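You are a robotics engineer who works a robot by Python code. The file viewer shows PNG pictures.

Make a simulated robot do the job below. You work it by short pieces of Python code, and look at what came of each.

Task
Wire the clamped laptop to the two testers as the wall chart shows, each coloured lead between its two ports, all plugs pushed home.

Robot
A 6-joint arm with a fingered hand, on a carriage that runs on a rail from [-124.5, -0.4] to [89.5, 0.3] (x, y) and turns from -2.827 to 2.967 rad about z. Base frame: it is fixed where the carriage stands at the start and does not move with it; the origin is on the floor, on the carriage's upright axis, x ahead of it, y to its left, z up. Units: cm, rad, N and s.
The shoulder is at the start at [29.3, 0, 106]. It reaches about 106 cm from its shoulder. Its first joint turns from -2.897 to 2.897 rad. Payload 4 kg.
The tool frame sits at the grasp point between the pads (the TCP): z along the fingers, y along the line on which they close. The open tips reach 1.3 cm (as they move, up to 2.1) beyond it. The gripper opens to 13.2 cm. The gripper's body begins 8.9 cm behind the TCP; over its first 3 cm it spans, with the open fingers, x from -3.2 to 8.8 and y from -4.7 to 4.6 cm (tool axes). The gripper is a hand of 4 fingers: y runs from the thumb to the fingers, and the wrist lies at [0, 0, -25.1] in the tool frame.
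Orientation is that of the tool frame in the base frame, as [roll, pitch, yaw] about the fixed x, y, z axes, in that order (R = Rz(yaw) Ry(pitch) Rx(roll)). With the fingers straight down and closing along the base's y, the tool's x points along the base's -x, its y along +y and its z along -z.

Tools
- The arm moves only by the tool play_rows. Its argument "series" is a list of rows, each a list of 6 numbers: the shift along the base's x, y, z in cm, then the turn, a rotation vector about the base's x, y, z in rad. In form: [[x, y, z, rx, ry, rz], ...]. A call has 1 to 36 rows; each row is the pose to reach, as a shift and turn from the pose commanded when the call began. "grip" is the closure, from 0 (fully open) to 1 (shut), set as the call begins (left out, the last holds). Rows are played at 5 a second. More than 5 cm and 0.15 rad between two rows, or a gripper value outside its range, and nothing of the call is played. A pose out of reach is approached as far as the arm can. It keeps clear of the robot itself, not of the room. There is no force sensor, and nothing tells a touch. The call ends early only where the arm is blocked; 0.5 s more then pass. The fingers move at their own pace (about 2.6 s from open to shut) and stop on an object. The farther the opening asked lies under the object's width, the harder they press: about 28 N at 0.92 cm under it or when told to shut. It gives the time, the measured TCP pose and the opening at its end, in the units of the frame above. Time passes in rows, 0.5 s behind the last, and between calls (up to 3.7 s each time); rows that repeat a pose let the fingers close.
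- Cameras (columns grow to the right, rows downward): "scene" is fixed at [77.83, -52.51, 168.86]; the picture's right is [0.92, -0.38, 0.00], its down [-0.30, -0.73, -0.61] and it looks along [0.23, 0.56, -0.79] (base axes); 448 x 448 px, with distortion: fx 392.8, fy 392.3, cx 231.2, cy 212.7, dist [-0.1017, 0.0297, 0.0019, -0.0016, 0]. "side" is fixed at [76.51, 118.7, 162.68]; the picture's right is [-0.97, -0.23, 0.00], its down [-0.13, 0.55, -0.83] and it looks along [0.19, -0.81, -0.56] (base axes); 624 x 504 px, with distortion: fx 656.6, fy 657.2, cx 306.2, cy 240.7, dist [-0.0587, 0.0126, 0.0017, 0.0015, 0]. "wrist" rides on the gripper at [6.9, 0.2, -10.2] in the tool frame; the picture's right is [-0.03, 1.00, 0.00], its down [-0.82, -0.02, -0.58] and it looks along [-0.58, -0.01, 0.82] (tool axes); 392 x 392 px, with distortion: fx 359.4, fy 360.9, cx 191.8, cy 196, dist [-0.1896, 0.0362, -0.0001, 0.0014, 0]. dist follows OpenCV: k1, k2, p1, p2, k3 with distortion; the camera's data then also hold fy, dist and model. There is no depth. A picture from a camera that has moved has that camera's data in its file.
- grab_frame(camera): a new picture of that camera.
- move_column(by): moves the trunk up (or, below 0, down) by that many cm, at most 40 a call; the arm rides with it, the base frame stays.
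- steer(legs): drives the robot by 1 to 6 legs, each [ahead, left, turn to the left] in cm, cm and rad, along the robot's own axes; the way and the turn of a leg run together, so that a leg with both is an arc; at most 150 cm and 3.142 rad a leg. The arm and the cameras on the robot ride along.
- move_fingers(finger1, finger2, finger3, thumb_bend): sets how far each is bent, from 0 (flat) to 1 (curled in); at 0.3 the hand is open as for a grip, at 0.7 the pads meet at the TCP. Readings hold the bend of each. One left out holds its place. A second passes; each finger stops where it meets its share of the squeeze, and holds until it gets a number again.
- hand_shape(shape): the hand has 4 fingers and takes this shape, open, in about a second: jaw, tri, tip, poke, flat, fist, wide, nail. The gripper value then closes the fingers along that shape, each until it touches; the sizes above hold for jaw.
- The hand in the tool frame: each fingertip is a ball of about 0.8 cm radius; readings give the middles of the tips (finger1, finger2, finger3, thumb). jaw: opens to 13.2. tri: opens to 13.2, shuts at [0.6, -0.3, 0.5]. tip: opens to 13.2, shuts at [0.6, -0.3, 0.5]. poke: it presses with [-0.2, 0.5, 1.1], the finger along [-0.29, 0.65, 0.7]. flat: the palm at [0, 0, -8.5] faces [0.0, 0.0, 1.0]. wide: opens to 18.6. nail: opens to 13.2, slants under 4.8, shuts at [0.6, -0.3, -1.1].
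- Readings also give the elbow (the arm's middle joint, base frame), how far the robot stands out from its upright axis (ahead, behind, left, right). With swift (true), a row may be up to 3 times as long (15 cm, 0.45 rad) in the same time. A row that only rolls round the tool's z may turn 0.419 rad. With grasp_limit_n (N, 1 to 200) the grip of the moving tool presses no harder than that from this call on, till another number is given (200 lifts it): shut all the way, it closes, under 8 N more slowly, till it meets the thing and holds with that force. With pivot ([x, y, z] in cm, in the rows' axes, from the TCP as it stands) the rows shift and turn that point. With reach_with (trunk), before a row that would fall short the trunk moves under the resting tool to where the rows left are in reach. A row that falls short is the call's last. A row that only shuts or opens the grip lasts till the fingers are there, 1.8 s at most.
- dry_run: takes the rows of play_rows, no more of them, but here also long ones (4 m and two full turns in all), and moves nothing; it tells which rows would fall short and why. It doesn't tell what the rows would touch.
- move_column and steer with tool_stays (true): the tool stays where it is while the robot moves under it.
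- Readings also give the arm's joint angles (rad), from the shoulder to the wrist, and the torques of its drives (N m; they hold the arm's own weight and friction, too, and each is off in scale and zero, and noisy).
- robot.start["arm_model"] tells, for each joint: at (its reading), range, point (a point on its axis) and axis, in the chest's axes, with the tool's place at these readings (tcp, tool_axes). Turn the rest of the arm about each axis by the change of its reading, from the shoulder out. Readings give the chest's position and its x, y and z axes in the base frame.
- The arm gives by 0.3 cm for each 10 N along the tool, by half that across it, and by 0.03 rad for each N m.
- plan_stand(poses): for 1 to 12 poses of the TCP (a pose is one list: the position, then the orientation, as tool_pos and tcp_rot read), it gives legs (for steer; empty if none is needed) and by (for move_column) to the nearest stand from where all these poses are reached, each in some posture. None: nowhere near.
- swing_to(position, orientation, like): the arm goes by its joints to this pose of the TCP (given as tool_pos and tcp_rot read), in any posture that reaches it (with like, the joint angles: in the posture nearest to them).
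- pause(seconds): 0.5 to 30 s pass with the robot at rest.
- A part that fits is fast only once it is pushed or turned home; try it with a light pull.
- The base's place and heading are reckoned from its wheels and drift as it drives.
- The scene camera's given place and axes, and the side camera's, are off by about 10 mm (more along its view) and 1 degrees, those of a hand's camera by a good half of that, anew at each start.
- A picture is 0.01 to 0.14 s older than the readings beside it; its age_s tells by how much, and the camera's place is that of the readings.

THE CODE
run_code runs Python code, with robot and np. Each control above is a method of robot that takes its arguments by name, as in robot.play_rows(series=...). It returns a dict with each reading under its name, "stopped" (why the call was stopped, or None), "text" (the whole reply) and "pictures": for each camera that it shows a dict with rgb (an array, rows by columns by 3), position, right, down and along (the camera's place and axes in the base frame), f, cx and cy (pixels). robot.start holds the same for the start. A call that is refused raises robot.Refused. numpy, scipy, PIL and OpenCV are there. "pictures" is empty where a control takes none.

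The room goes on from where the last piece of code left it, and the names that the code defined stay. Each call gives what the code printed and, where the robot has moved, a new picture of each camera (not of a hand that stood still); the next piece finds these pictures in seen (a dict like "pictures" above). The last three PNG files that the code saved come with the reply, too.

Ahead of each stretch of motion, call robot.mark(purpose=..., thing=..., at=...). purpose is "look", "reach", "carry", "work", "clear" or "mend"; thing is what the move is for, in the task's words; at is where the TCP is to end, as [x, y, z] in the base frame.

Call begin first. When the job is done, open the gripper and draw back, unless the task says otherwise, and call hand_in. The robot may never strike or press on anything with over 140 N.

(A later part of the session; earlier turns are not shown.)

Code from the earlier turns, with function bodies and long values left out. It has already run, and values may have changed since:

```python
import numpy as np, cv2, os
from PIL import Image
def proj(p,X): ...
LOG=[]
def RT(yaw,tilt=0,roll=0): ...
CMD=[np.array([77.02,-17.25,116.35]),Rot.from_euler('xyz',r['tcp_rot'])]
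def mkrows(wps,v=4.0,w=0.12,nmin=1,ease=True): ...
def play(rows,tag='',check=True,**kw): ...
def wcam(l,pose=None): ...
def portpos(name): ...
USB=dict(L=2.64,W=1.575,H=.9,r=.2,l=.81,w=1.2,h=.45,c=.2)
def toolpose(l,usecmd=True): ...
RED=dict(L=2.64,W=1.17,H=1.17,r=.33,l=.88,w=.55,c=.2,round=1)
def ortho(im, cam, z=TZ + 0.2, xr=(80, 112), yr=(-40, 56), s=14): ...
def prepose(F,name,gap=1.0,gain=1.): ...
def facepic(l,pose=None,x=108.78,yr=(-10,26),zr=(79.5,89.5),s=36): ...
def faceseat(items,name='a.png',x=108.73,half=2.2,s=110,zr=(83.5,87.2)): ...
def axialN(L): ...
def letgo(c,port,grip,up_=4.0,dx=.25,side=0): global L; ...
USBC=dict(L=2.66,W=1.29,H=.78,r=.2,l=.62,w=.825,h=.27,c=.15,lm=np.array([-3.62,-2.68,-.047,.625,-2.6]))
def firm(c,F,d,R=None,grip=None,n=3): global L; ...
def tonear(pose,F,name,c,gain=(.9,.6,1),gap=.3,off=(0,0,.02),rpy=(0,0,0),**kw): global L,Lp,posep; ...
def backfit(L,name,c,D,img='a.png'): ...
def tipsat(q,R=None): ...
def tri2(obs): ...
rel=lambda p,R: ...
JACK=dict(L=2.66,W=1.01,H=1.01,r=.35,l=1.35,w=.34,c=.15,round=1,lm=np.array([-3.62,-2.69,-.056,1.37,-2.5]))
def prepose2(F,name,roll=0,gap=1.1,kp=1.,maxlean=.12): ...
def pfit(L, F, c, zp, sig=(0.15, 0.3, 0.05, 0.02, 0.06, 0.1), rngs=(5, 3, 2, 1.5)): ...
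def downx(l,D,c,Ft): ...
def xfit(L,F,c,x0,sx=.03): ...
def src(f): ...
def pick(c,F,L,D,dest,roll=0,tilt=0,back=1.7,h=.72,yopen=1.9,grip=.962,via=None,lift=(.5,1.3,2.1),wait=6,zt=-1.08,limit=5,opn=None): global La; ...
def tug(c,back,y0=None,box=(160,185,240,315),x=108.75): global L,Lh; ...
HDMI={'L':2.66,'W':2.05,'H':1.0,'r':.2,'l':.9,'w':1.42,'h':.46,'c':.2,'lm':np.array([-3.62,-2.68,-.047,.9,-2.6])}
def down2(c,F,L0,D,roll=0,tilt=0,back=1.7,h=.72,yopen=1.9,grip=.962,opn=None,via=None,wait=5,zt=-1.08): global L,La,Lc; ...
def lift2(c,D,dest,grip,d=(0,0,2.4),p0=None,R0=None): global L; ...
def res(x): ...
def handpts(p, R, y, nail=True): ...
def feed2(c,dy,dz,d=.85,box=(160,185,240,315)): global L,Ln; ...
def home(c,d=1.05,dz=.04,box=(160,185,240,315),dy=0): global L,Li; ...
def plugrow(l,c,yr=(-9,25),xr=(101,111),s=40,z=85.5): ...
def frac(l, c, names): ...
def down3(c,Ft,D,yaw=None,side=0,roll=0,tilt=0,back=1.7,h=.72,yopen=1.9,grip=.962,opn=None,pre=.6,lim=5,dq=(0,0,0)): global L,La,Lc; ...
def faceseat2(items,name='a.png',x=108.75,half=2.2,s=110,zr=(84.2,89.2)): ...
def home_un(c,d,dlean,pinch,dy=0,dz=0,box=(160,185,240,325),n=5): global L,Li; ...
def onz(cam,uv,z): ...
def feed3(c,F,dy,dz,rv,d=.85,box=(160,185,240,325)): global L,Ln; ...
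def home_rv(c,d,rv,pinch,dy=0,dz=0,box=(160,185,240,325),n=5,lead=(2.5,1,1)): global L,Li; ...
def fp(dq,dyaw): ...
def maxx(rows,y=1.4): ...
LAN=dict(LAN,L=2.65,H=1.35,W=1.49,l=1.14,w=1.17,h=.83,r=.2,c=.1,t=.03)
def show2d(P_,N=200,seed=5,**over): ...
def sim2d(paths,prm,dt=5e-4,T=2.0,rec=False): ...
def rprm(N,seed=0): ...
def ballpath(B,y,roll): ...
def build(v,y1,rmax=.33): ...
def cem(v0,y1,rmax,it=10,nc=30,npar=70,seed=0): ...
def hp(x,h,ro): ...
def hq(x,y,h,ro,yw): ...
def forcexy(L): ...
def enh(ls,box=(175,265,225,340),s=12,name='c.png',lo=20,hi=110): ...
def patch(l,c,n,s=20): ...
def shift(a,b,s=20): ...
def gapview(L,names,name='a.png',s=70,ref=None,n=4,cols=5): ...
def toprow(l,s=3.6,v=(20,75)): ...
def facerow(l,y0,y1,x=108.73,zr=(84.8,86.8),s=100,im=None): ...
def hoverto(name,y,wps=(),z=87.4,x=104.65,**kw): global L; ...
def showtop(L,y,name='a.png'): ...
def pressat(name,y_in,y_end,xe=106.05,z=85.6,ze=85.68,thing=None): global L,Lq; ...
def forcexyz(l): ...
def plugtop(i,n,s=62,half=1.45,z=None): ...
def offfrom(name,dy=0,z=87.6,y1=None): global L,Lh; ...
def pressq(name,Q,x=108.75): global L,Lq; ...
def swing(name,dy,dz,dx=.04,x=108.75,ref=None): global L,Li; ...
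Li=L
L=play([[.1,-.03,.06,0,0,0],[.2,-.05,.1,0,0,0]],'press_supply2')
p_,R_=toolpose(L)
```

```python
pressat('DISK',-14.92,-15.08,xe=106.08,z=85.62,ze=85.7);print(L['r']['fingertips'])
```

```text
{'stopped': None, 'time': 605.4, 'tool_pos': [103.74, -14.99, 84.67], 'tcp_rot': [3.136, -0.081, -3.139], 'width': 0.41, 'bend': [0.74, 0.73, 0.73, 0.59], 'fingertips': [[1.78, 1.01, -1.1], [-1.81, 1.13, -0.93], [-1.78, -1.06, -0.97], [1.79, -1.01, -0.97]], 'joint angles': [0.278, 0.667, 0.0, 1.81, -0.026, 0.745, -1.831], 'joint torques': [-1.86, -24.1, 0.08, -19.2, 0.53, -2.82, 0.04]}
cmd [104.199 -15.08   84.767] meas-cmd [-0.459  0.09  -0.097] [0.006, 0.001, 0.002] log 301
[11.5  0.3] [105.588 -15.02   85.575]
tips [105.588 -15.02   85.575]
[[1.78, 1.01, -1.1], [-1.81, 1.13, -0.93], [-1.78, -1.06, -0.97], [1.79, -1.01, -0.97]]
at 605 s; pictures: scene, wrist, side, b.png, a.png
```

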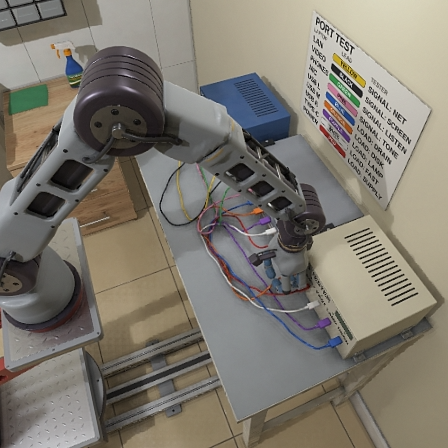

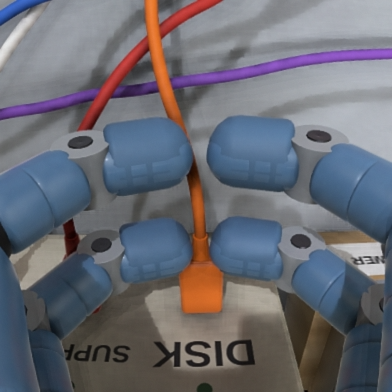

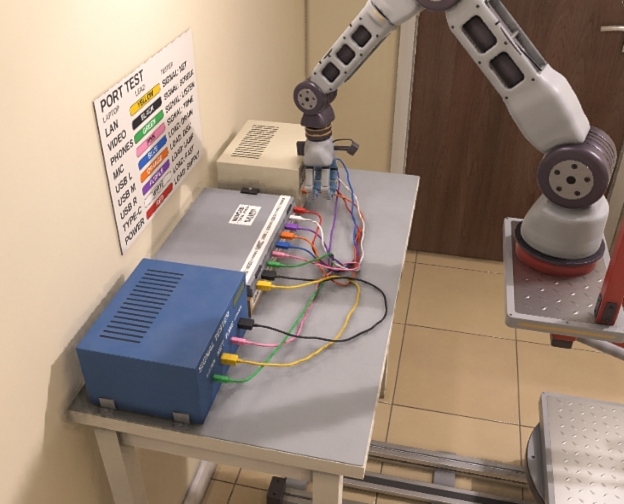

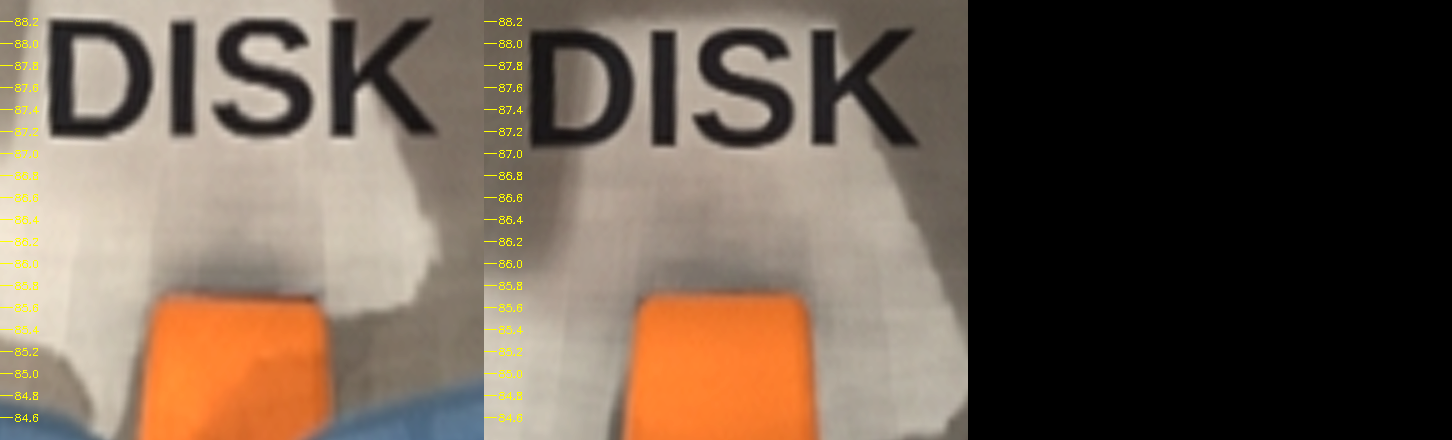

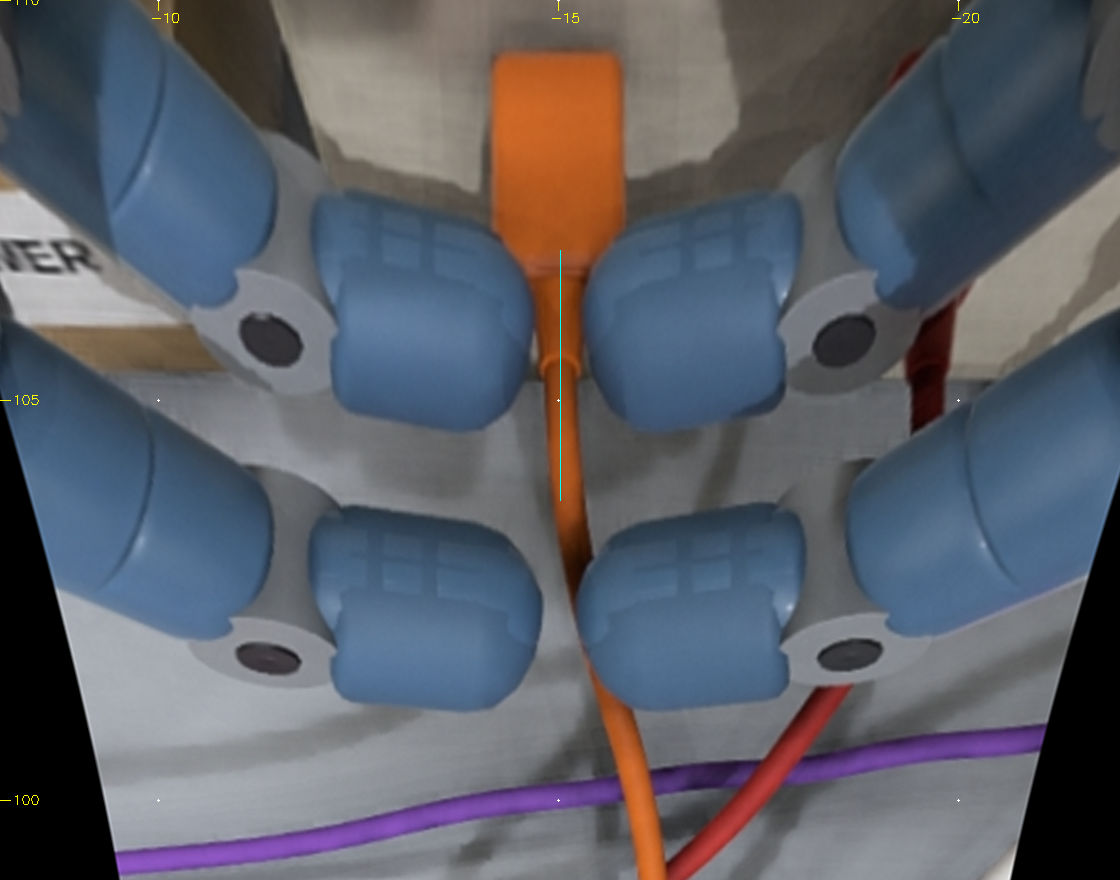

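```python
offfrom('DISK');print(L['r']['fingertips'])
```

```text
{'stopped': None, 'time': 606.8, 'tool_pos': [102.77, -14.87, 86.75], 'tcp_rot': [3.139, -0.077, -3.14], 'width': 0.46, 'bend': [0.74, 0.74, 0.74, 0.59], 'fingertips': [[1.78, 1.01, -1.1], [-1.75, 0.96, -1.1], [-1.84, -1.04, -1.14], [1.79, -1.01, -0.97]], 'joint angles': [0.281, 0.614, 0.0, 1.84, -0.026, 0.763, -1.833], 'joint torques': [0.19, -20.08, -0.16, -10.03, 0.03, 0.05, -0.04]}
cmd [102.819 -14.97   86.667] meas-cmd [-0.049  0.1    0.083] [0.003, -0.003, 0.001] log 302
tips [104.733 -14.929  87.682]
[[1.78, 1.01, -1.1], [-1.75, 0.96, -1.1], [-1.84, -1.04, -1.14], [1.79, -1.01, -0.97]]
at 607 s; pictures: scene, wrist, side, b.png, a.png
```

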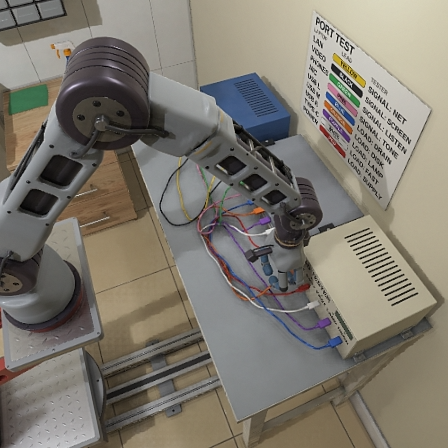

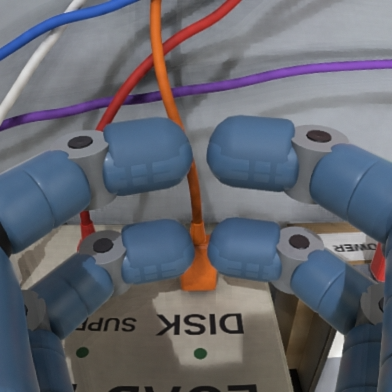

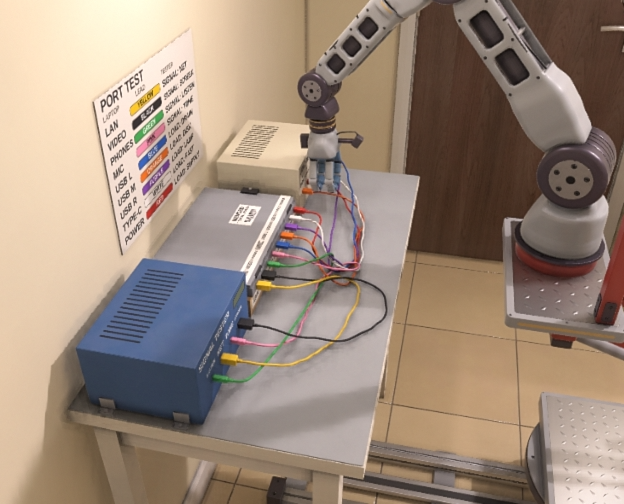

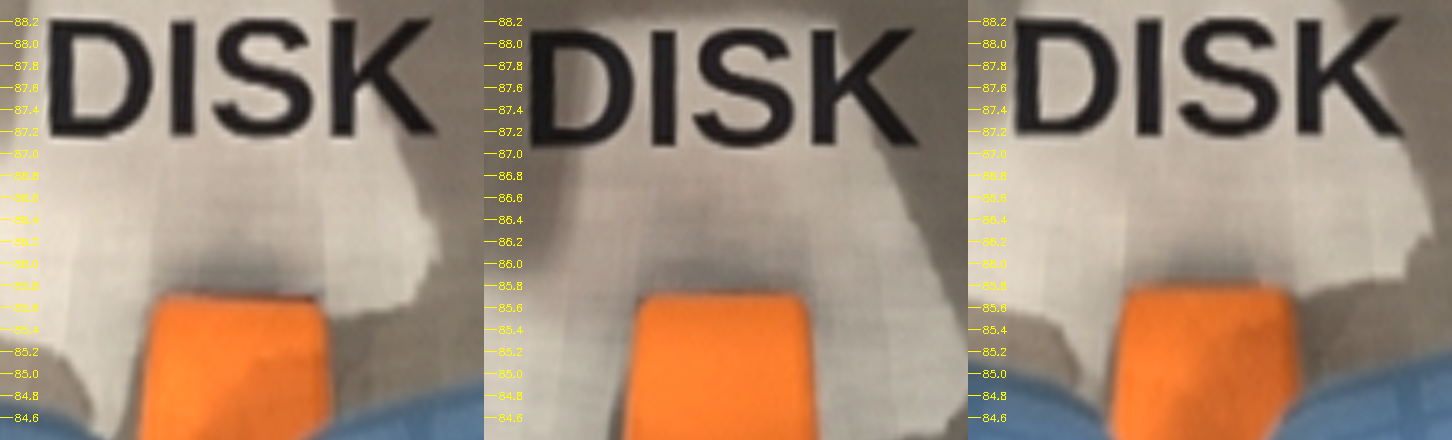

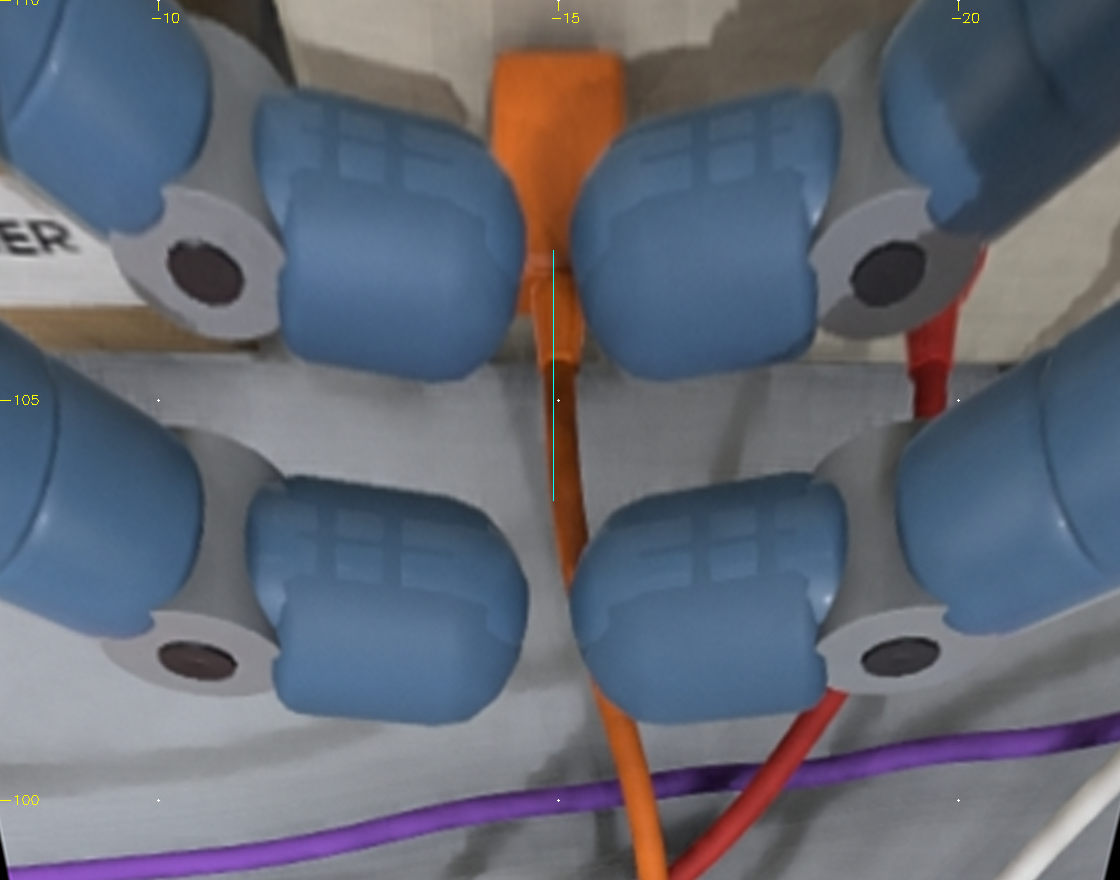

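```python
robot.mark(purpose='look',thing='plugs in the load tester',at=[111.4,-24.4,96])
wps=[([102.9,-16.2,91.0],RT(0,-.05)),([104.6,-19.2,95.2],RT(0,-.02)),([111.4,-24.4,96],RT(0))]
rows=mkrows(wps,4.0,.13)
for r_ in rows: print(np.round(CMD[0]+r_[:3],1),end=' ')
L=play(rows,'look_load2')
gapview(L,['DISK','SUPPLY','FAST','LAMP','DRAIN'],s=76)
gapview(LOG[283],['DISK','SUPPLY','FAST','LAMP','DRAIN'],s=76,name='b.png',n=0)
```

```text
[102.8 -15.2  88. ] [102.9 -16.   90.6] [103.6 -17.7  93.8] [105.1 -19.8  95.4] [107.5 -21.9  95.8] [110.  -23.6  96. ] [111.4 -24.4  96. ] {'stopped': None, 'time': 608.6, 'tool_pos': [111.26, -24.33, 96.04], 'tcp_rot': [3.138, -0.004, -3.141], 'width': 0.46, 'bend': [0.74, 0.73, 0.74, 0.59], 'fingertips': [[1.78, 1.01, -1.1], [-1.75, 0.96, -1.1], [-1.84, -1.04, -1.14], [1.79, -1.01, -0.97]], 'joint angles': [0.393, 0.674, 0.0, 1.424, 0.0, 1.047, -1.965], 'joint torques': [-0.53, -23.34, -0.28, -11.94, -0.01, -0.11, 0.06]}
cmd [111.4 -24.4  96. ] meas-cmd [-0.14  0.07  0.04] [0.004, 0.004, 0.001] log 303
at 609 s; pictures: scene, wrist, side, a.png, b.png
```

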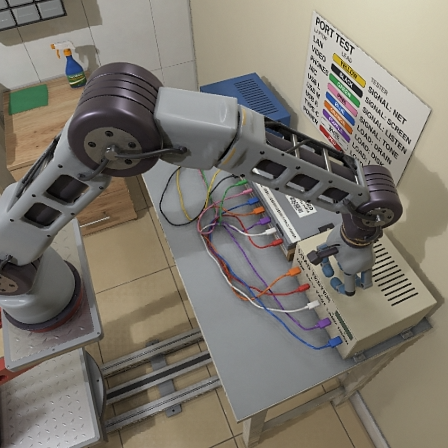

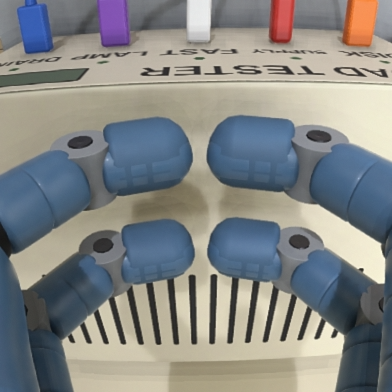

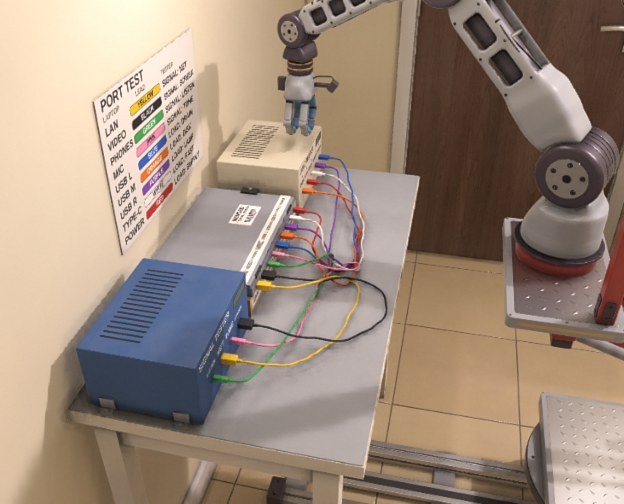

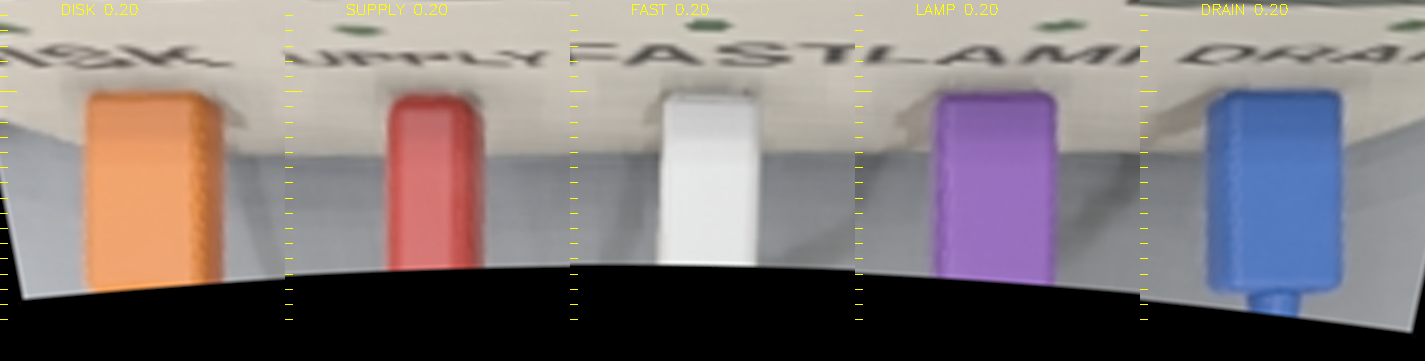

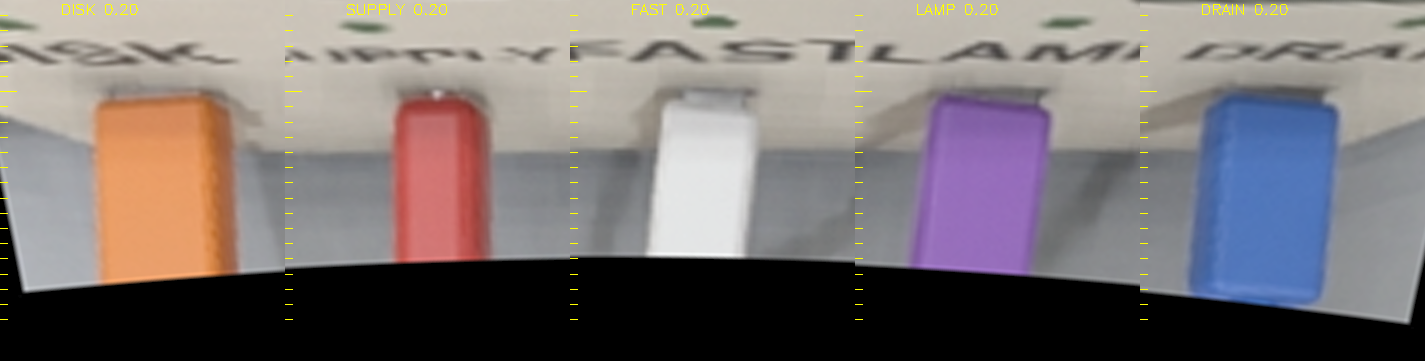

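```python
def gapzoom(items,name='a.png',s=170,cols=4,back=1.3,front=.8,half=1.05,gam=1.0):
    T_=[]
    for i,nm in items:
        l=LOG[i];im=l.get('avg',l['p']['wrist']['rgb']);cam=wcam(l)
        x0,y0,z0=portpos(nm)[0];D={'usb':USB,'c':USBC,'pow':RED,'jack':JACK,'hdmi':HDMI,'lan':LAN}[portpos(nm)[1]];zt=z0+D['H']/2
        xs=np.arange(x0+front,x0-back,-1/s);ys=np.arange(y0+half,y0-half,-1/s);Y,X=np.meshgrid(ys,xs)
        uv=proj(cam,np.stack([X.ravel(),Y.ravel(),np.full(X.size,zt)],1)).astype(np.float32).reshape(*X.shape,2)
        t=np.clip(255*(np.clip(cv2.remap(im.astype(np.float32),uv[...,0],uv[...,1],cv2.INTER_CUBIC),0,255)/255.)**gam,0,255).astype(np.uint8)[:int((back+front)*s)-1,:int(2*half*s)-1].copy()
        for dx in np.arange(-back+.1,front,.1): v=int(round((front-dx)*s));cv2.line(t,(0,v),(18 if abs(dx)<.01 else 7,v),(255,255,0),1)
        cv2.putText(t,'%d %s %.2f'%(i,nm,(x0-cam['position'][0])/(cam['position'][2]-zt)),(40,14),0,.5,(255,0,0),1);T_.append(t)
    while len(T_)%cols: T_.append(T_[0]*0)
    Image.fromarray(np.vstack([np.hstack(T_[k:k+cols]) for k in range(0,len(T_),cols)])).save(name)
print([(i,LOG[i]['tag']) for i in range(270,284)])
gapzoom([(303,'FAST'),(283,'FAST'),(279,'TYPEC'),(303,'LAMP'),(303,'SUPPLY'),(283,'SUPPLY'),(279,'POWER'),(303,'DISK')])
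```

```text
[(270, 'home_greenL'), (271, 'pull_green'), (272, 'pull_green'), (273, 'off_green'), (274, 'look_sig'), (275, 'hover_screen'), (276, 'press_screen'), (277, 'off_screen'), (278, 'look_lap1'), (279, 'look_lap2'), (280, 'hover_usbl'), (281, 'press_usbl'), (282, 'off_usbl'), (283, 'look_load')]
at 609 s; pictures: a.png
```

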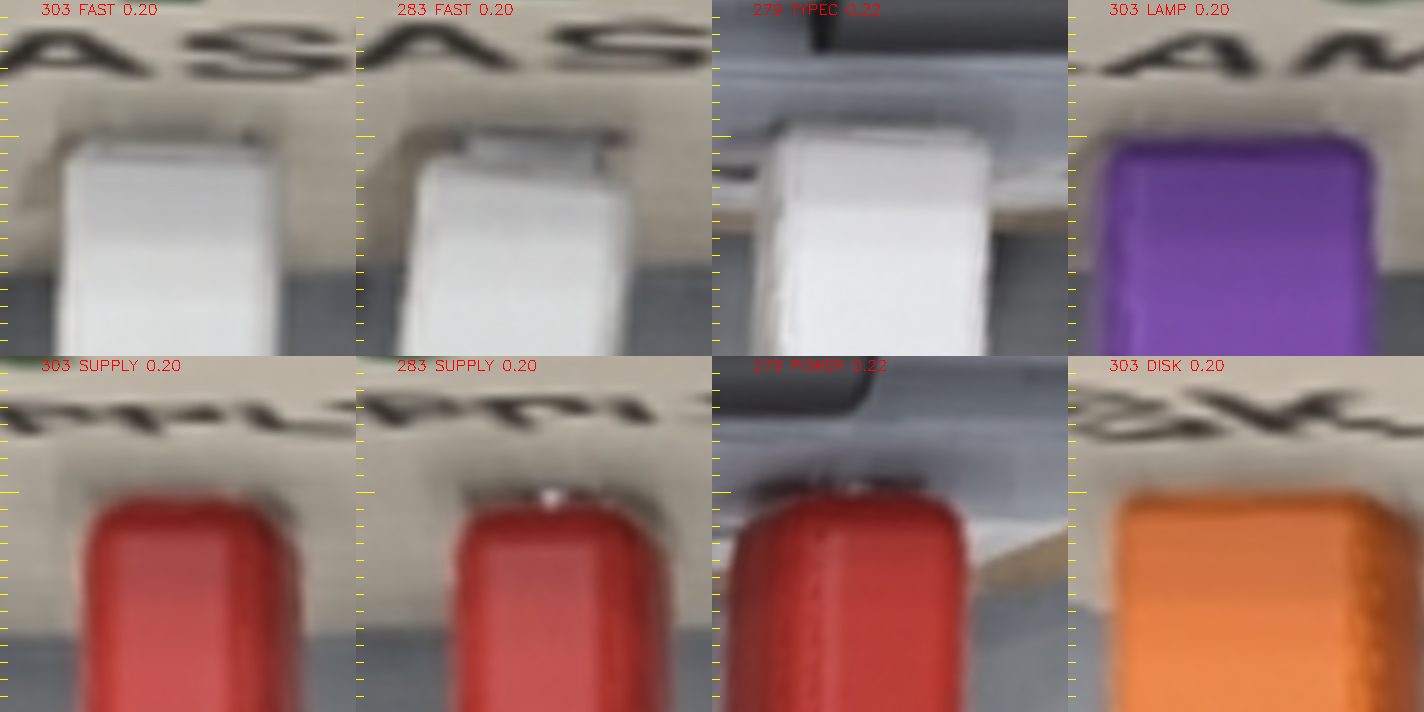

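```python
gapzoom([(279,'USBM'),(279,'USBR'),(279,'TYPEC'),(279,'POWER'),(278,'LAN'),(278,'VIDEO'),(278,'PHONES'),(278,'MIC'),(274,'LISTEN'),(274,'NET'),(274,'TONE'),(274,'SCREEN')],gam=.8)
```

```text
at 609 s; pictures: a.png
```

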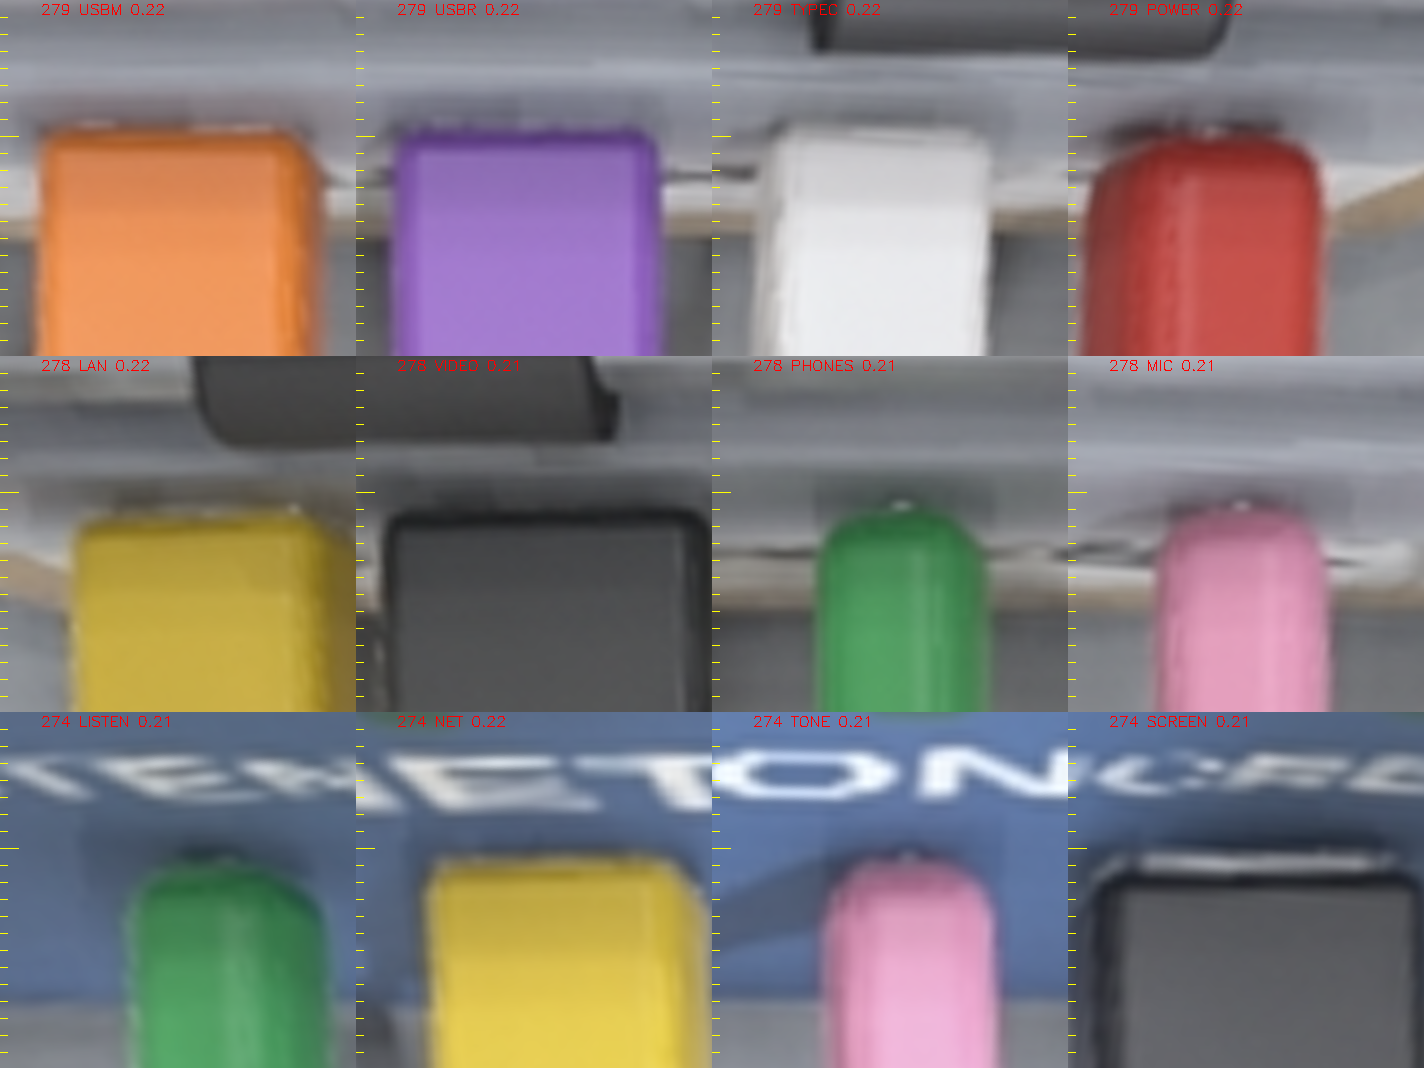

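```python
for i,l in enumerate(LOG):
    t=l['tag']
    if any(k in t for k in ('home','pull','off_','press','push','seat','rel')):
        try:
            p_,R_=toolpose(l);c=l.get('cmd',(np.full(3,np.nan),None))[0]
            print(i,t,'t',l['r']['time'],'tcp',np.round(p_,2),'cmd-meas',np.round(c-p_,2),'F',forcexy(l),'w',l['r']['width'])
        except Exception as e: print(i,t,e)
```

```text
-0.06  0.13] F [15.2  1.2] w 0.0
40 pull_red t 86.1 tcp [105.41  -6.    84.59] cmd-meas [-0.28 -0.05 -0.08] F [-6.4  1.4] w 0.0
41 off_red t 87.8 tcp [103.89  -5.93  88.99] cmd-meas [ 0.04 -0.12  0.02] F [-0.   1.1] w 2.19
65 home_orange t 149.3 tcp [105.28   4.7   84.72] cmd-meas [ 0.78 -0.08 -0.03] F [17.4 -0.7] w 0.61
66 pull_orange t 150.6 tcp [105.17   4.79  84.8 ] cmd-meas [-0.22 -0.16 -0.14] F [-5.2 -1.1] w 0.62
67 off_orange t 152.4 tcp [103.66   4.66  89.2 ] cmd-meas [ 0.09 -0.03 -0.04] F [-0.1  1. ] w 1.37
75 home_blue t 168.8 tcp [105.37   8.37  85.16] cmd-meas [ 0.66 -0.06  0.04] F [12.7 -0.1] w 0.63
76 pull_blue t 169.6 tcp [105.4    8.39  85.11] cmd-meas [-0.27 -0.08  0.06] F [-4.5 -1.2] w 0.63
77 off_blue t 171.4 tcp [103.77   8.35  89.14] cmd-meas [ 0.15 -0.04  0.03] F [-0.5  0.3] w 1.96
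86 home_white t 189.9 tcp [105.6   -2.5   85.03] cmd-meas [ 0.42 -0.15 -0.16] F [ 9.8 -0.2] w 0.04
87 pull_white t 190.7 tcp [105.52  -2.58  85.14] cmd-meas [-0.2   0.01 -0.13] F [-4.5 -0.5] w 0.03
88 off_white t 192.7 tcp [102.91   1.03  87.48] cmd-meas [ 0.09 -0.03 -0.08] F [-0.1 -0.4] w 1.47
90 press_purple t 195.9 tcp [103.52   1.15  84.8 ] cmd-meas [ 0.94 -0.03  0.06] F [18.8  1.6] w 0.02
93 press_orange t 202.0 tcp [103.61   4.86  84.94] cmd-meas [ 0.73 -0.1   0.09] F [12.3  2.5] w 0.4
94 off_orange2 t 203.3 tcp [102.81   4.58  87.3 ] cmd-meas [ 0.03 -0.12  0.03] F [0.  0.5] w 0.41
105 home_pink t 228.0 tcp [105.18  11.76  84.51] cmd-meas [ 0.64 -0.11  0.15] F [10.5  1.1] w 0.01
106 home_pink t 229.1 tcp [105.28  11.73  84.6 ] cmd-meas [ 0.84 -0.08  0.09] F [15.6 -3.2] w 0.01
107 pull_pink t 230.1 tcp [105.11  11.65  84.67] cmd-meas [-0.01  0.01 -0.01] F [-2.8 -0.6] w 0.01
108 off_pink t 232.0 tcp [103.75  12.84  88.76] cmd-meas [ 0.14  0.02 -0.1 ] F [-1.3  0.1] w 1.87
117 home_green t 251.3 tcp [105.26  15.51  85.12] cmd-meas [ 0.58 -0.11  0.02] F [11.6  0.6] w 0.38
118 pull_green t 252.1 tcp [105.23  15.49  85.07] cmd-meas [-0.17 -0.09  0.04] F [-4.3  1.3] w 0.37
119 off_green t 254.0 tcp [103.83  15.93  89.01] cmd-meas [ 0.03 -0.13  0.09] F [-0.6  0.3] w 1.7
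128 home_pink t 273.5 tcp [105.18  38.57  85.07] cmd-meas [ 0.63 -0.14 -0.12] F [15.2 -0.2] w 0.0
129 pull_pink t 274.4 tcp [105.15  38.46  84.97] cmd-meas [-0.16 -0.04 -0.02] F [-4.3 -0.8] w 0.0
130 off_pink t 276.1 tcp [103.67  38.48  88.13] cmd-meas [ 0.12 -0.05  0.02] F [-0.1  0.1] w 1.69
138 home_black t 299.3 tcp [105.3   34.    84.66] cmd-meas [ 0.78 -0.12 -0.07] F [17.4 -0.8] w 0.84
139 pull_black t 300.1 tcp [105.23  33.98  84.67] cmd-meas [-0.2  -0.1  -0.08] F [-6.1  2. ] w 0.85
140 off_black t 302.0 tcp [103.75  33.98  88.06] cmd-meas [ 0.08 -0.09 -0.08] F [ 0.2 -0.4] w 2.15
159 home_black t 339.9 tcp [105.45  19.22  84.78] cmd-meas [ 0.5  -0.03 -0.06] F [13.5  0.2] w 0.54
160 pull_black t 340.8 tcp [105.27  19.26  84.82] cmd-meas [-0.12 -0.07 -0.1 ] F [-1.5  1.1] w 0.53
161 pull_black t 341.3 tcp [105.21  19.31  84.84] cmd-meas [-0.24 -0.12 -0.12] F [-6.1  0.5] w 0.53
162 off_black t 343.1 tcp [103.77  19.19  88.97] cmd-meas [-0.01 -0.   -0.06] F [ 0.1 -0.1] w 2.17
178 home_purple2 t 388.8 tcp [105.41 -28.77  84.68] cmd-meas [ 0.52 -0.17  0.03] F [12.4  0.6] w 0.68
179 pull_purple t 389.7 tcp [105.31 -28.83  84.69] cmd-meas [-0.16 -0.1   0.02] F [-5.1 -0.3] w 0.68
180 off_purple t 391.6 tcp [103.98 -28.88  88.81] cmd-meas [-0.03 -0.06 -0.1 ] F [0.4 0.8] w 1.95
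188 home_red2 t 405.8 tcp [105.22 -19.57  84.71] cmd-meas [ 0.5  -0.08  0.07] F [10.1  2. ] w 0.02
189 pull_red t 406.8 tcp [105.15 -19.56  84.83] cmd-meas [-0.27 -0.09 -0.04] F [-6.4  0.2] w 0.02
190 off_red t 408.7 tcp [103.58 -19.61  88.75] cmd-meas [ 0.1  -0.04  0.04] F [-0.1  0.6] w 2.1
198 home_orange2 t 425.5 tcp [105.38 -14.93  84.78] cmd-meas [ 0.59 -0.08  0.04] F [11.6  1.5] w 0.61
199 pull_orange t 426.3 tcp [105.41 -15.    84.86] cmd-meas [-0.23 -0.   -0.03] F [-4.1 -1.1] w 0.62
200 off_orange t 428.2 tcp [103.86 -15.    89.33] cmd-meas [ 0.12 -0.   -0.01] F [-0.   0.4] w 1.79
214 home_blue2 t 457.6 tcp [105.27 -33.4   84.57] cmd-meas [ 0.51 -0.12  0.06] F [13.1 -0.2] w 0.54
215 home_blue2b t 458.2 tcp [105.45 -33.43  84.64] cmd-meas [ 0.61 -0.11  0.14] F [13.2  0.1] w 0.55
216 pull_blue t 459.2 tcp [105.29 -33.39  84.58] cmd-meas [-0.03 -0.16  0.14] F [-2.8 -0.4] w 0.5
217 pull_blue t 459.8 tcp [105.28 -33.42  84.65] cmd-meas [-0.16 -0.13  0.07] F [-5.7 -0.9] w 0.5
218 off_blue t 461.7 tcp [103.99 -33.5   89.34] cmd-meas [-0.07 -0.05 -0.13] F [-0.2 -0.3] w 1.68
226 home_white2 t 482.3 tcp [105.35 -24.17  84.83] cmd-meas [ 0.55 -0.1  -0.05] F [12.   2.1] w 0.34
227 pull_white t 483.2 tcp [105.31 -24.16  84.82] cmd-meas [-0.21 -0.1  -0.04] F [-5.2  0.1] w 0.34
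228 off_white2 t 485.1 tcp [102.82 -23.85  89.86] cmd-meas [ 0.08 -0.12 -0.08] F [0.7 0.8] w 1.38
241 home_yellowR t 510.7 tcp [105.17  22.71  85.01] cmd-meas [ 0.55 -0.04 -0.  ] F [12.3 -1.2] w 0.6
242 home_yellowRb t 511.1 tcp [105.17  22.7   85.03] cmd-meas [ 0.71 -0.04  0.03] F [14.7  0.2] w 0.6
243 pull_yellow t 511.9 tcp [105.09  22.67  85.07] cmd-meas [-0.15 -0.01 -0.01] F [-4.9  0.1] w 0.6
244 off_yellow t 513.8 tcp [103.79  22.82  90.18] cmd-meas [-0.05 -0.16 -0.12] F [-0.6  0.5] w 1.68
253 home_yellowL t 535.2 tcp [105.72  43.16  84.4 ] cmd-meas [ 0.14 -0.06 -0.07] F [ 5.3 -0.7] w 0.56
256 home_yellowL2 t 539.6 tcp [105.33  43.1   84.35] cmd-meas [ 0.23 -0.03 -0.1 ] F [ 6.3 -1.4] w 0.56
259 home_yellowL3 t 543.5 tcp [105.07  43.2   84.43] cmd-meas [ 0.44 -0.08 -0.  ] F [12.6 -1.4] w 0.11
260 home_yellowL4 t 544.2 tcp [105.1   43.19  84.43] cmd-meas [ 0.61 -0.04  0.  ] F [14.6  0.7] w 0.11
261 pull_yellow t 545.1 tcp [105.07  43.17  84.5 ] cmd-meas [-0.26 -0.02 -0.07] F [-4.8  0.2] w 0.13
262 off_yellow t 546.9 tcp [103.64  43.7   88.78] cmd-meas [-0.03 -0.15 -0.15] F [-0.3  0.1] w 1.75
270 home_greenL t 562.4 tcp [105.18  47.73  84.67] cmd-meas [ 0.46 -0.05  0.08] F [11.3 -0.3] w 0.02
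271 pull_green t 563.1 tcp [105.08  47.72  84.7 ] cmd-meas [-0.16 -0.04 -0.03] F [-2.1 -1.5] w 0.02
272 pull_green t 563.5 tcp [105.05  47.72  84.75] cmd-meas [-0.27 -0.01 -0.08] F [-4.9 -0.9] w 0.02
273 off_green t 565.4 tcp [103.67  48.09  89.23] cmd-meas [-0.09 -0.08  0.04] F [ 0.  -0.2] w 1.51
276 press_screen t 570.6 tcp [103.52  33.93  84.53] cmd-meas [ 0.55 -0.09 -0.01] F [12.7 -0.1] w 0.68
277 off_screen t 571.8 tcp [102.65  33.88  87.21] cmd-meas [-0.03 -0.03 -0.14] F [-0.2 -0.3] w 0.75
281 press_usbl t 578.8 tcp [103.72   8.32  84.99] cmd-meas [ 0.56 -0.05  0.02] F [11.7 -0.6] w 0.39
282 off_usbl t 580.2 tcp [103.77   8.41  89.56] cmd-meas [ 0.   -0.13 -0.11] F [-0.3  0.9] w 0.41
285 press_drain t 586.4 tcp [103.74 -33.42  84.68] cmd-meas [ 0.43 -0.1   0.06] F [11.9  1.1] w 0.47
286 off_drain t 587.6 tcp [102.75 -33.31  86.66] cmd-meas [ 0.07 -0.06  0.01] F [-0.   0.2] w 0.44
288 press_lamp t 590.1 tcp [103.7  -28.74  84.71] cmd-meas [ 0.5  -0.19  0.04] F [10.3 -1.1] w 0.45
289 press_lamp2 t 591.0 tcp [103.69 -29.15  85.02] cmd-meas [ 0.57 -0.2   0.07] F [12.  -5.1] w 0.42
290 off_lamp t 592.4 tcp [102.85 -28.7   86.71] cmd-meas [-0.03 -0.07 -0.04] F [-0.   0.4] w 0.38
292 press_fast t 595.1 tcp [103.71 -24.25  84.54] cmd-meas [ 0.49 -0.15  0.14] F [11.1 -1.4] w 0.49
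293 press_fast2 t 596.0 tcp [103.86 -24.43  84.86] cmd-meas [ 0.38 -0.21  0.11] F [ 8.5 -1.8] w 0.48
294 press_fast3 t 596.7 tcp [103.91 -24.35  84.79] cmd-meas [ 0.5  -0.17  0.06] F [11.5 -0.8] w 0.48
295 off_fast t 598.3 tcp [102.79 -24.07  86.73] cmd-meas [ 0.03 -0.13 -0.07] F [-0.1  0.3] w 0.35
297 press_supply t 600.6 tcp [103.78 -19.52  84.57] cmd-meas [ 0.39 -0.06  0.04] F [8.  0.3] w 0.4
298 press_supply2 t 601.6 tcp [103.77 -19.56  84.63] cmd-meas [ 0.6  -0.07  0.09] F [12.3  1.7] w 0.41
299 off_supply t 603.1 tcp [102.76 -19.45  86.71] cmd-meas [ 0.06 -0.12 -0.04] F [-0.3  0.6] w 0.39
301 press_disk t 605.4 tcp [103.71 -15.02  84.64] cmd-meas [ 0.49 -0.06  0.12] F [11.5  0.3] w 0.41
302 off_disk t 606.8 tcp [102.86 -14.93  86.74] cmd-meas [-0.04 -0.04 -0.08] F [-0.3 -0.3] w 0.46
at 609 s; pictures: none, as the robot has not moved
```

```python
idx=[i for i,l in enumerate(LOG) if l['tag'].startswith('home')]
S=set()
for i in idx: S|=set(range(i-2,i+2))
S|=set(range(8,42))
for i in sorted(S):
    l=LOG[i];t=l['tag']
    try:
        p_,R_=toolpose(l);c=l.get('cmd',(np.full(3,np.nan),None))[0]
        print(i,t,'tcp',np.round(p_,2),'d',np.round((c-p_)[0],2),'F',forcexy(l),'w',l['r']['width'])
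    except Exception as e: print(i,t,e)
```

```text
8 down_purple tcp [102.02  36.15  81.42] d 0.05 F [-0.6  0.9] w 2.88
9 touch_purple tcp [102.1   36.11  81.43] d -0.02 F [-0.4  0.8] w 2.88
10 pinch_purple tcp [101.89  36.06  81.69] d 0.18 F [5.3 0.6] w 3.01
11 pinch_purple2 tcp [102.01  36.13  81.67] d 0.06 F [0.1 0.9] w 1.38
12 open_purple tcp [102.    36.15  81.45] d 0.08 F [0.3 0. ] w 2.66
13 pinch_purple3 tcp [102.09  36.11  81.49] d -0.02 F [-0.3  0.7] w 1.02
14 lift_purple tcp [101.47  35.12  85.4 ] d 0.0 F [-0.5  0.6] w 1.13
15 pre_purple tcp [103.44   1.13  85.95] d -0.14 F [0.3 1.5] w 1.07
16 near_purple tcp [104.28   0.98  86.28] d -0.04 F [ 0.6 -0.1] w 1.08
17 in1_purple tcp [104.78   1.17  86.06] d 0.17 F [ 3.8 -0.9] w 1.08
18 in2_purple tcp [105.17   1.03  86.11] d 0.18 F [ 4.7 -0.9] w 1.07
19 in3_purple tcp [105.31   1.2   86.34] d 0.15 F [ 2.5 -0.3] w 0.99
20 in4_purple tcp [105.56   1.09  86.55] d 0.25 F [ 3.1 -1.2] w 0.75
21 open_purple2 tcp [105.82   1.05  86.59] d -0.01 F [0.3 0.8] w 2.67
22 regrip_purple tcp [104.64   1.99  85.2 ] d -0.01 F [0.4 0.8] w 2.69
23 pinch_purple4 tcp [104.6   2.   85.2] d 0.03 F [1.2 0.2] w 2.66
24 in5_purple tcp [104.71   1.15  85.96] d 0.18 F [3.3 0.6] w 2.66
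25 in6_purple tcp [105.03   1.17  86.  ] d 0.21 F [ 3.7 -0.5] w 2.66
26 in7_purple tcp [105.24   1.11  85.97] d 0.29 F [4.6 0.9] w 0.0
27 in8_purple tcp [105.53   1.05  85.95] d 0.41 F [ 8.1 -1.2] w 0.0
28 in9_purple tcp [105.94   1.05  85.94] d 0.54 F [10.3 -0. ] w 0.0
29 in10_purple tcp [105.96   1.03  85.98] d 0.93 F [16.1  0. ] w 0.0
30 pull_purple tcp [105.91   1.01  86.06] d -0.17 F [-2.8  2.5] w 0.0
31 off_purple tcp [104.36   1.03  89.08] d 0.17 F [-0.2  1. ] w 2.31
32 hover_white tcp [88.73 29.65 84.03] d 0.07 F [ 0.8 -0.5] w 2.35
33 down_red tcp [95.15 36.49 79.99] d 0.07 F [0.2 0.3] w 2.35
34 pinch_red tcp [95.12 36.49 79.87] d 0.1 F [-0.3  0.4] w 0.48
35 lift_red tcp [94.93 35.69 83.6 ] d 0.09 F [-0.  -0.1] w 0.57
36 pre_red tcp [103.22  -6.14  84.53] d 0.13 F [0.7 1.3] w 0.0
37 near_red tcp [104.09  -6.05  84.59] d 0.1 F [0.3 0. ] w 0.0
38 in_red tcp [104.87  -5.98  84.4 ] d 0.31 F [5.6 0.8] w 0.0
39 home_red tcp [105.47  -5.99  84.43] d 0.81 F [15.2  1.2] w 0.0
40 pull_red tcp [105.41  -6.    84.59] d -0.28 F [-6.4  1.4] w 0.0
41 off_red tcp [103.89  -5.93  88.99] d 0.04 F [-0.   1.1] w 2.19
63 near_orange tcp [104.08   4.75  84.84] d 0.09 F [ 0.5 -1.2] w 0.61
64 in_orange tcp [104.57   4.72  84.66] d 0.44 F [7.7 0.1] w 0.61
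65 home_orange tcp [105.28   4.7   84.72] d 0.78 F [17.4 -0.7] w 0.61
66 pull_orange tcp [105.17   4.79  84.8 ] d -0.22 F [-5.2 -1.1] w 0.62
73 near_blue tcp [104.05   8.33  85.1 ] d 0.07 F [ 0.2 -0.7] w 0.56
74 in_blue tcp [104.63   8.42  85.11] d 0.35 F [ 5.5 -0.9] w 0.62
75 home_blue tcp [105.37   8.37  85.16] d 0.66 F [12.7 -0.1] w 0.63
76 pull_blue tcp [105.4    8.39  85.11] d -0.27 F [-4.5 -1.2] w 0.63
84 near_white tcp [104.46  -2.42  84.99] d 0.08 F [1.3 0.4] w 0.04
85 in_white tcp [104.88  -2.56  84.93] d 0.34 F [ 9.7 -0. ] w 0.04
86 home_white tcp [105.6   -2.5   85.03] d 0.42 F [ 9.8 -0.2] w 0.04
87 pull_white tcp [105.52  -2.58  85.14] d -0.2 F [-4.5 -0.5] w 0.03
103 near_pink tcp [103.47  11.75  84.6 ] d -0.0 F [-0.8 -0.3] w 0.01
104 in_pink tcp [104.2  11.8  84.6] d 0.17 F [2.4 0.2] w 0.01
105 home_pink tcp [105.18  11.76  84.51] d 0.64 F [10.5  1.1] w 0.01
106 home_pink tcp [105.28  11.73  84.6 ] d 0.84 F [15.6 -3.2] w 0.01
107 pull_pink tcp [105.11  11.65  84.67] d -0.01 F [-2.8 -0.6] w 0.01
115 near_green tcp [103.56  15.48  84.97] d 0.1 F [-0.5  1. ] w 0.38
116 in_green tcp [104.31  15.45  85.13] d 0.15 F [ 2.1 -0.6] w 0.38
117 home_green tcp [105.26  15.51  85.12] d 0.58 F [11.6  0.6] w 0.38
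118 pull_green tcp [105.23  15.49  85.07] d -0.17 F [-4.3  1.3] w 0.37
126 near_pink tcp [103.52  38.61  84.89] d 0.09 F [-0.1  0.9] w 0.0
127 in_pink tcp [104.36  38.54  84.97] d 0.21 F [ 5.9 -0.8] w 0.0
128 home_pink tcp [105.18  38.57  85.07] d 0.63 F [15.2 -0.2] w 0.0
129 pull_pink tcp [105.15  38.46  84.97] d -0.16 F [-4.3 -0.8] w 0.0
136 near_black tcp [104.2   33.85  84.65] d 0.11 F [0.3 0.7] w 0.82
137 in_black tcp [104.59  34.02  84.6 ] d 0.44 F [8.2 0.8] w 0.84
138 home_black tcp [105.3   34.    84.66] d 0.78 F [17.4 -0.8] w 0.84
139 pull_black tcp [105.23  33.98  84.67] d -0.2 F [-6.1  2. ] w 0.85
157 near_black tcp [104.21  19.15  84.84] d 0.07 F [0.  0.6] w 0.53
158 in_black tcp [104.76  19.22  84.8 ] d 0.24 F [ 5.5 -0.6] w 0.54
159 home_black tcp [105.45  19.22  84.78] d 0.5 F [13.5  0.2] w 0.54
160 pull_black tcp [105.27  19.26  84.82] d -0.12 F [-1.5  1.1] w 0.53
176 near_purple tcp [104.07 -28.72  84.71] d 0.01 F [0.3 0.5] w 0.65
177 in_purple2 tcp [104.63 -28.76  84.7 ] d 0.3 F [5.3 0.2] w 0.65
178 home_purple2 tcp [105.41 -28.77  84.68] d 0.52 F [12.4  0.6] w 0.68
179 pull_purple tcp [105.31 -28.83  84.69] d -0.16 F [-5.1 -0.3] w 0.68
186 near_red tcp [103.85 -19.5   84.72] d 0.06 F [0.  0.1] w 0.02
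187 in_red2 tcp [104.41 -19.55  84.92] d 0.2 F [ 1.8 -0.2] w 0.02
188 home_red2 tcp [105.22 -19.57  84.71] d 0.5 F [10.1  2. ] w 0.02
189 pull_red tcp [105.15 -19.56  84.83] d -0.27 F [-6.4  0.2] w 0.02
196 near_orange tcp [104.21 -15.    84.88] d -0.01 F [ 0.3 -0.2] w 0.62
197 in_orange2 tcp [104.77 -14.98  84.74] d 0.29 F [6.6 0.6] w 0.61
198 home_orange2 tcp [105.38 -14.93  84.78] d 0.59 F [11.6  1.5] w 0.61
199 pull_orange tcp [105.41 -15.    84.86] d -0.23 F [-4.1 -1.1] w 0.62
212 near_blue tcp [103.91 -33.37  84.68] d 0.03 F [-0.4 -0.1] w 0.52
213 in_blue2 tcp [104.61 -33.36  84.63] d 0.21 F [ 4.8 -1. ] w 0.55
214 home_blue2 tcp [105.27 -33.4   84.57] d 0.51 F [13.1 -0.2] w 0.54
215 home_blue2b tcp [105.45 -33.43  84.64] d 0.61 F [13.2  0.1] w 0.55
216 pull_blue tcp [105.29 -33.39  84.58] d -0.03 F [-2.8 -0.4] w 0.5
224 near_white tcp [104.28 -24.13  84.85] d 0.05 F [0.7 0.4] w 0.36
225 in_white2 tcp [104.71 -24.19  84.8 ] d 0.35 F [6.9 1. ] w 0.36
226 home_white2 tcp [105.35 -24.17  84.83] d 0.55 F [12.   2.1] w 0.34
227 pull_white tcp [105.31 -24.16  84.82] d -0.21 F [-5.2  0.1] w 0.34
239 near_yellow tcp [103.79  22.78  85.09] d -0.02 F [-0.4 -0.1] w 0.62
240 in_yellowR tcp [104.38  22.71  85.11] d 0.18 F [ 2.7 -0.9] w 0.6
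241 home_yellowR tcp [105.17  22.71  85.01] d 0.55 F [12.3 -1.2] w 0.6
242 home_yellowRb tcp [105.17  22.7   85.03] d 0.71 F [14.7  0.2] w 0.6
243 pull_yellow tcp [105.09  22.67  85.07] d -0.15 F [-4.9  0.1] w 0.6
251 near_yellow tcp [103.82  43.13  84.24] d 0.07 F [-0.1  0.3] w 0.65
252 in_yellowL tcp [104.62  43.14  84.35] d 0.12 F [ 4.1 -0.5] w 0.66
253 home_yellowL tcp [105.72  43.16  84.4 ] d 0.14 F [ 5.3 -0.7] w 0.56
254 regrip_yellowL tcp [104.6   43.21  84.34] d -0.05 F [-0.8 -1. ] w 1.49
255 firm_yellowL tcp [104.52  43.21  84.32] d 0.04 F [-0.2  0.4] w 0.47
256 home_yellowL2 tcp [105.33  43.1   84.35] d 0.23 F [ 6.3 -1.4] w 0.56
257 regrip_yellowL2 tcp [104.52  43.2   84.52] d -0.01 F [-0.1  0.1] w 1.52
258 firm_yellowL2 tcp [104.52  43.2   84.47] d -0.01 F [0.5 0.1] w 0.2
259 home_yellowL3 tcp [105.07  43.2   84.43] d 0.44 F [12.6 -1.4] w 0.11
260 home_yellowL4 tcp [105.1   43.19  84.43] d 0.61 F [14.6  0.7] w 0.11
261 pull_yellow tcp [105.07  43.17  84.5 ] d -0.26 F [-4.8  0.2] w 0.13
268 near_green tcp [103.37  47.78  84.96] d -0.03 F [-0.2  0.5] w 0.02
269 in_greenL tcp [104.1   47.72  84.8 ] d 0.13 F [ 2.9 -0.1] w 0.02
270 home_greenL tcp [105.18  47.73  84.67] d 0.46 F [11.3 -0.3] w 0.02
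271 pull_green tcp [105.08  47.72  84.7 ] d -0.16 F [-2.1 -1.5] w 0.02
at 609 s; pictures: none, as the robot has not moved
```

```python
T_=[]
for i in [280,281,282]:
    Lx=LOG[i];t=ortho(Lx['p']['wrist']['rgb'],wcam(Lx),z=85.25,xr=(103.2,110),yr=(-1,17.5),s=58).copy()
    cv2.putText(t,str(i),(10,60),0,.7,(0,255,255),2);T_.append(t)
Image.fromarray(np.vstack(T_)).save('a.png')
T_=[]
for i in [275,276,277]:
    Lx=LOG[i];t=ortho(Lx['p']['wrist']['rgb'],wcam(Lx),z=85.25,xr=(103.2,110),yr=(27,45.5),s=58).copy()
    cv2.putText(t,str(i),(10,60),0,.7,(0,255,255),2);T_.append(t)
Image.fromarray(np.vstack(T_)).save('b.png')
gapzoom([(278,'LAN'),(278,'VIDEO'),(278,'PHONES'),(278,'MIC'),(278,'USBL'),(278,'USBM'),(279,'USBL'),(279,'MIC')],gam=.8,name='c.png')
```

```text
at 609 s; pictures: a.png, b.png, c.png
```

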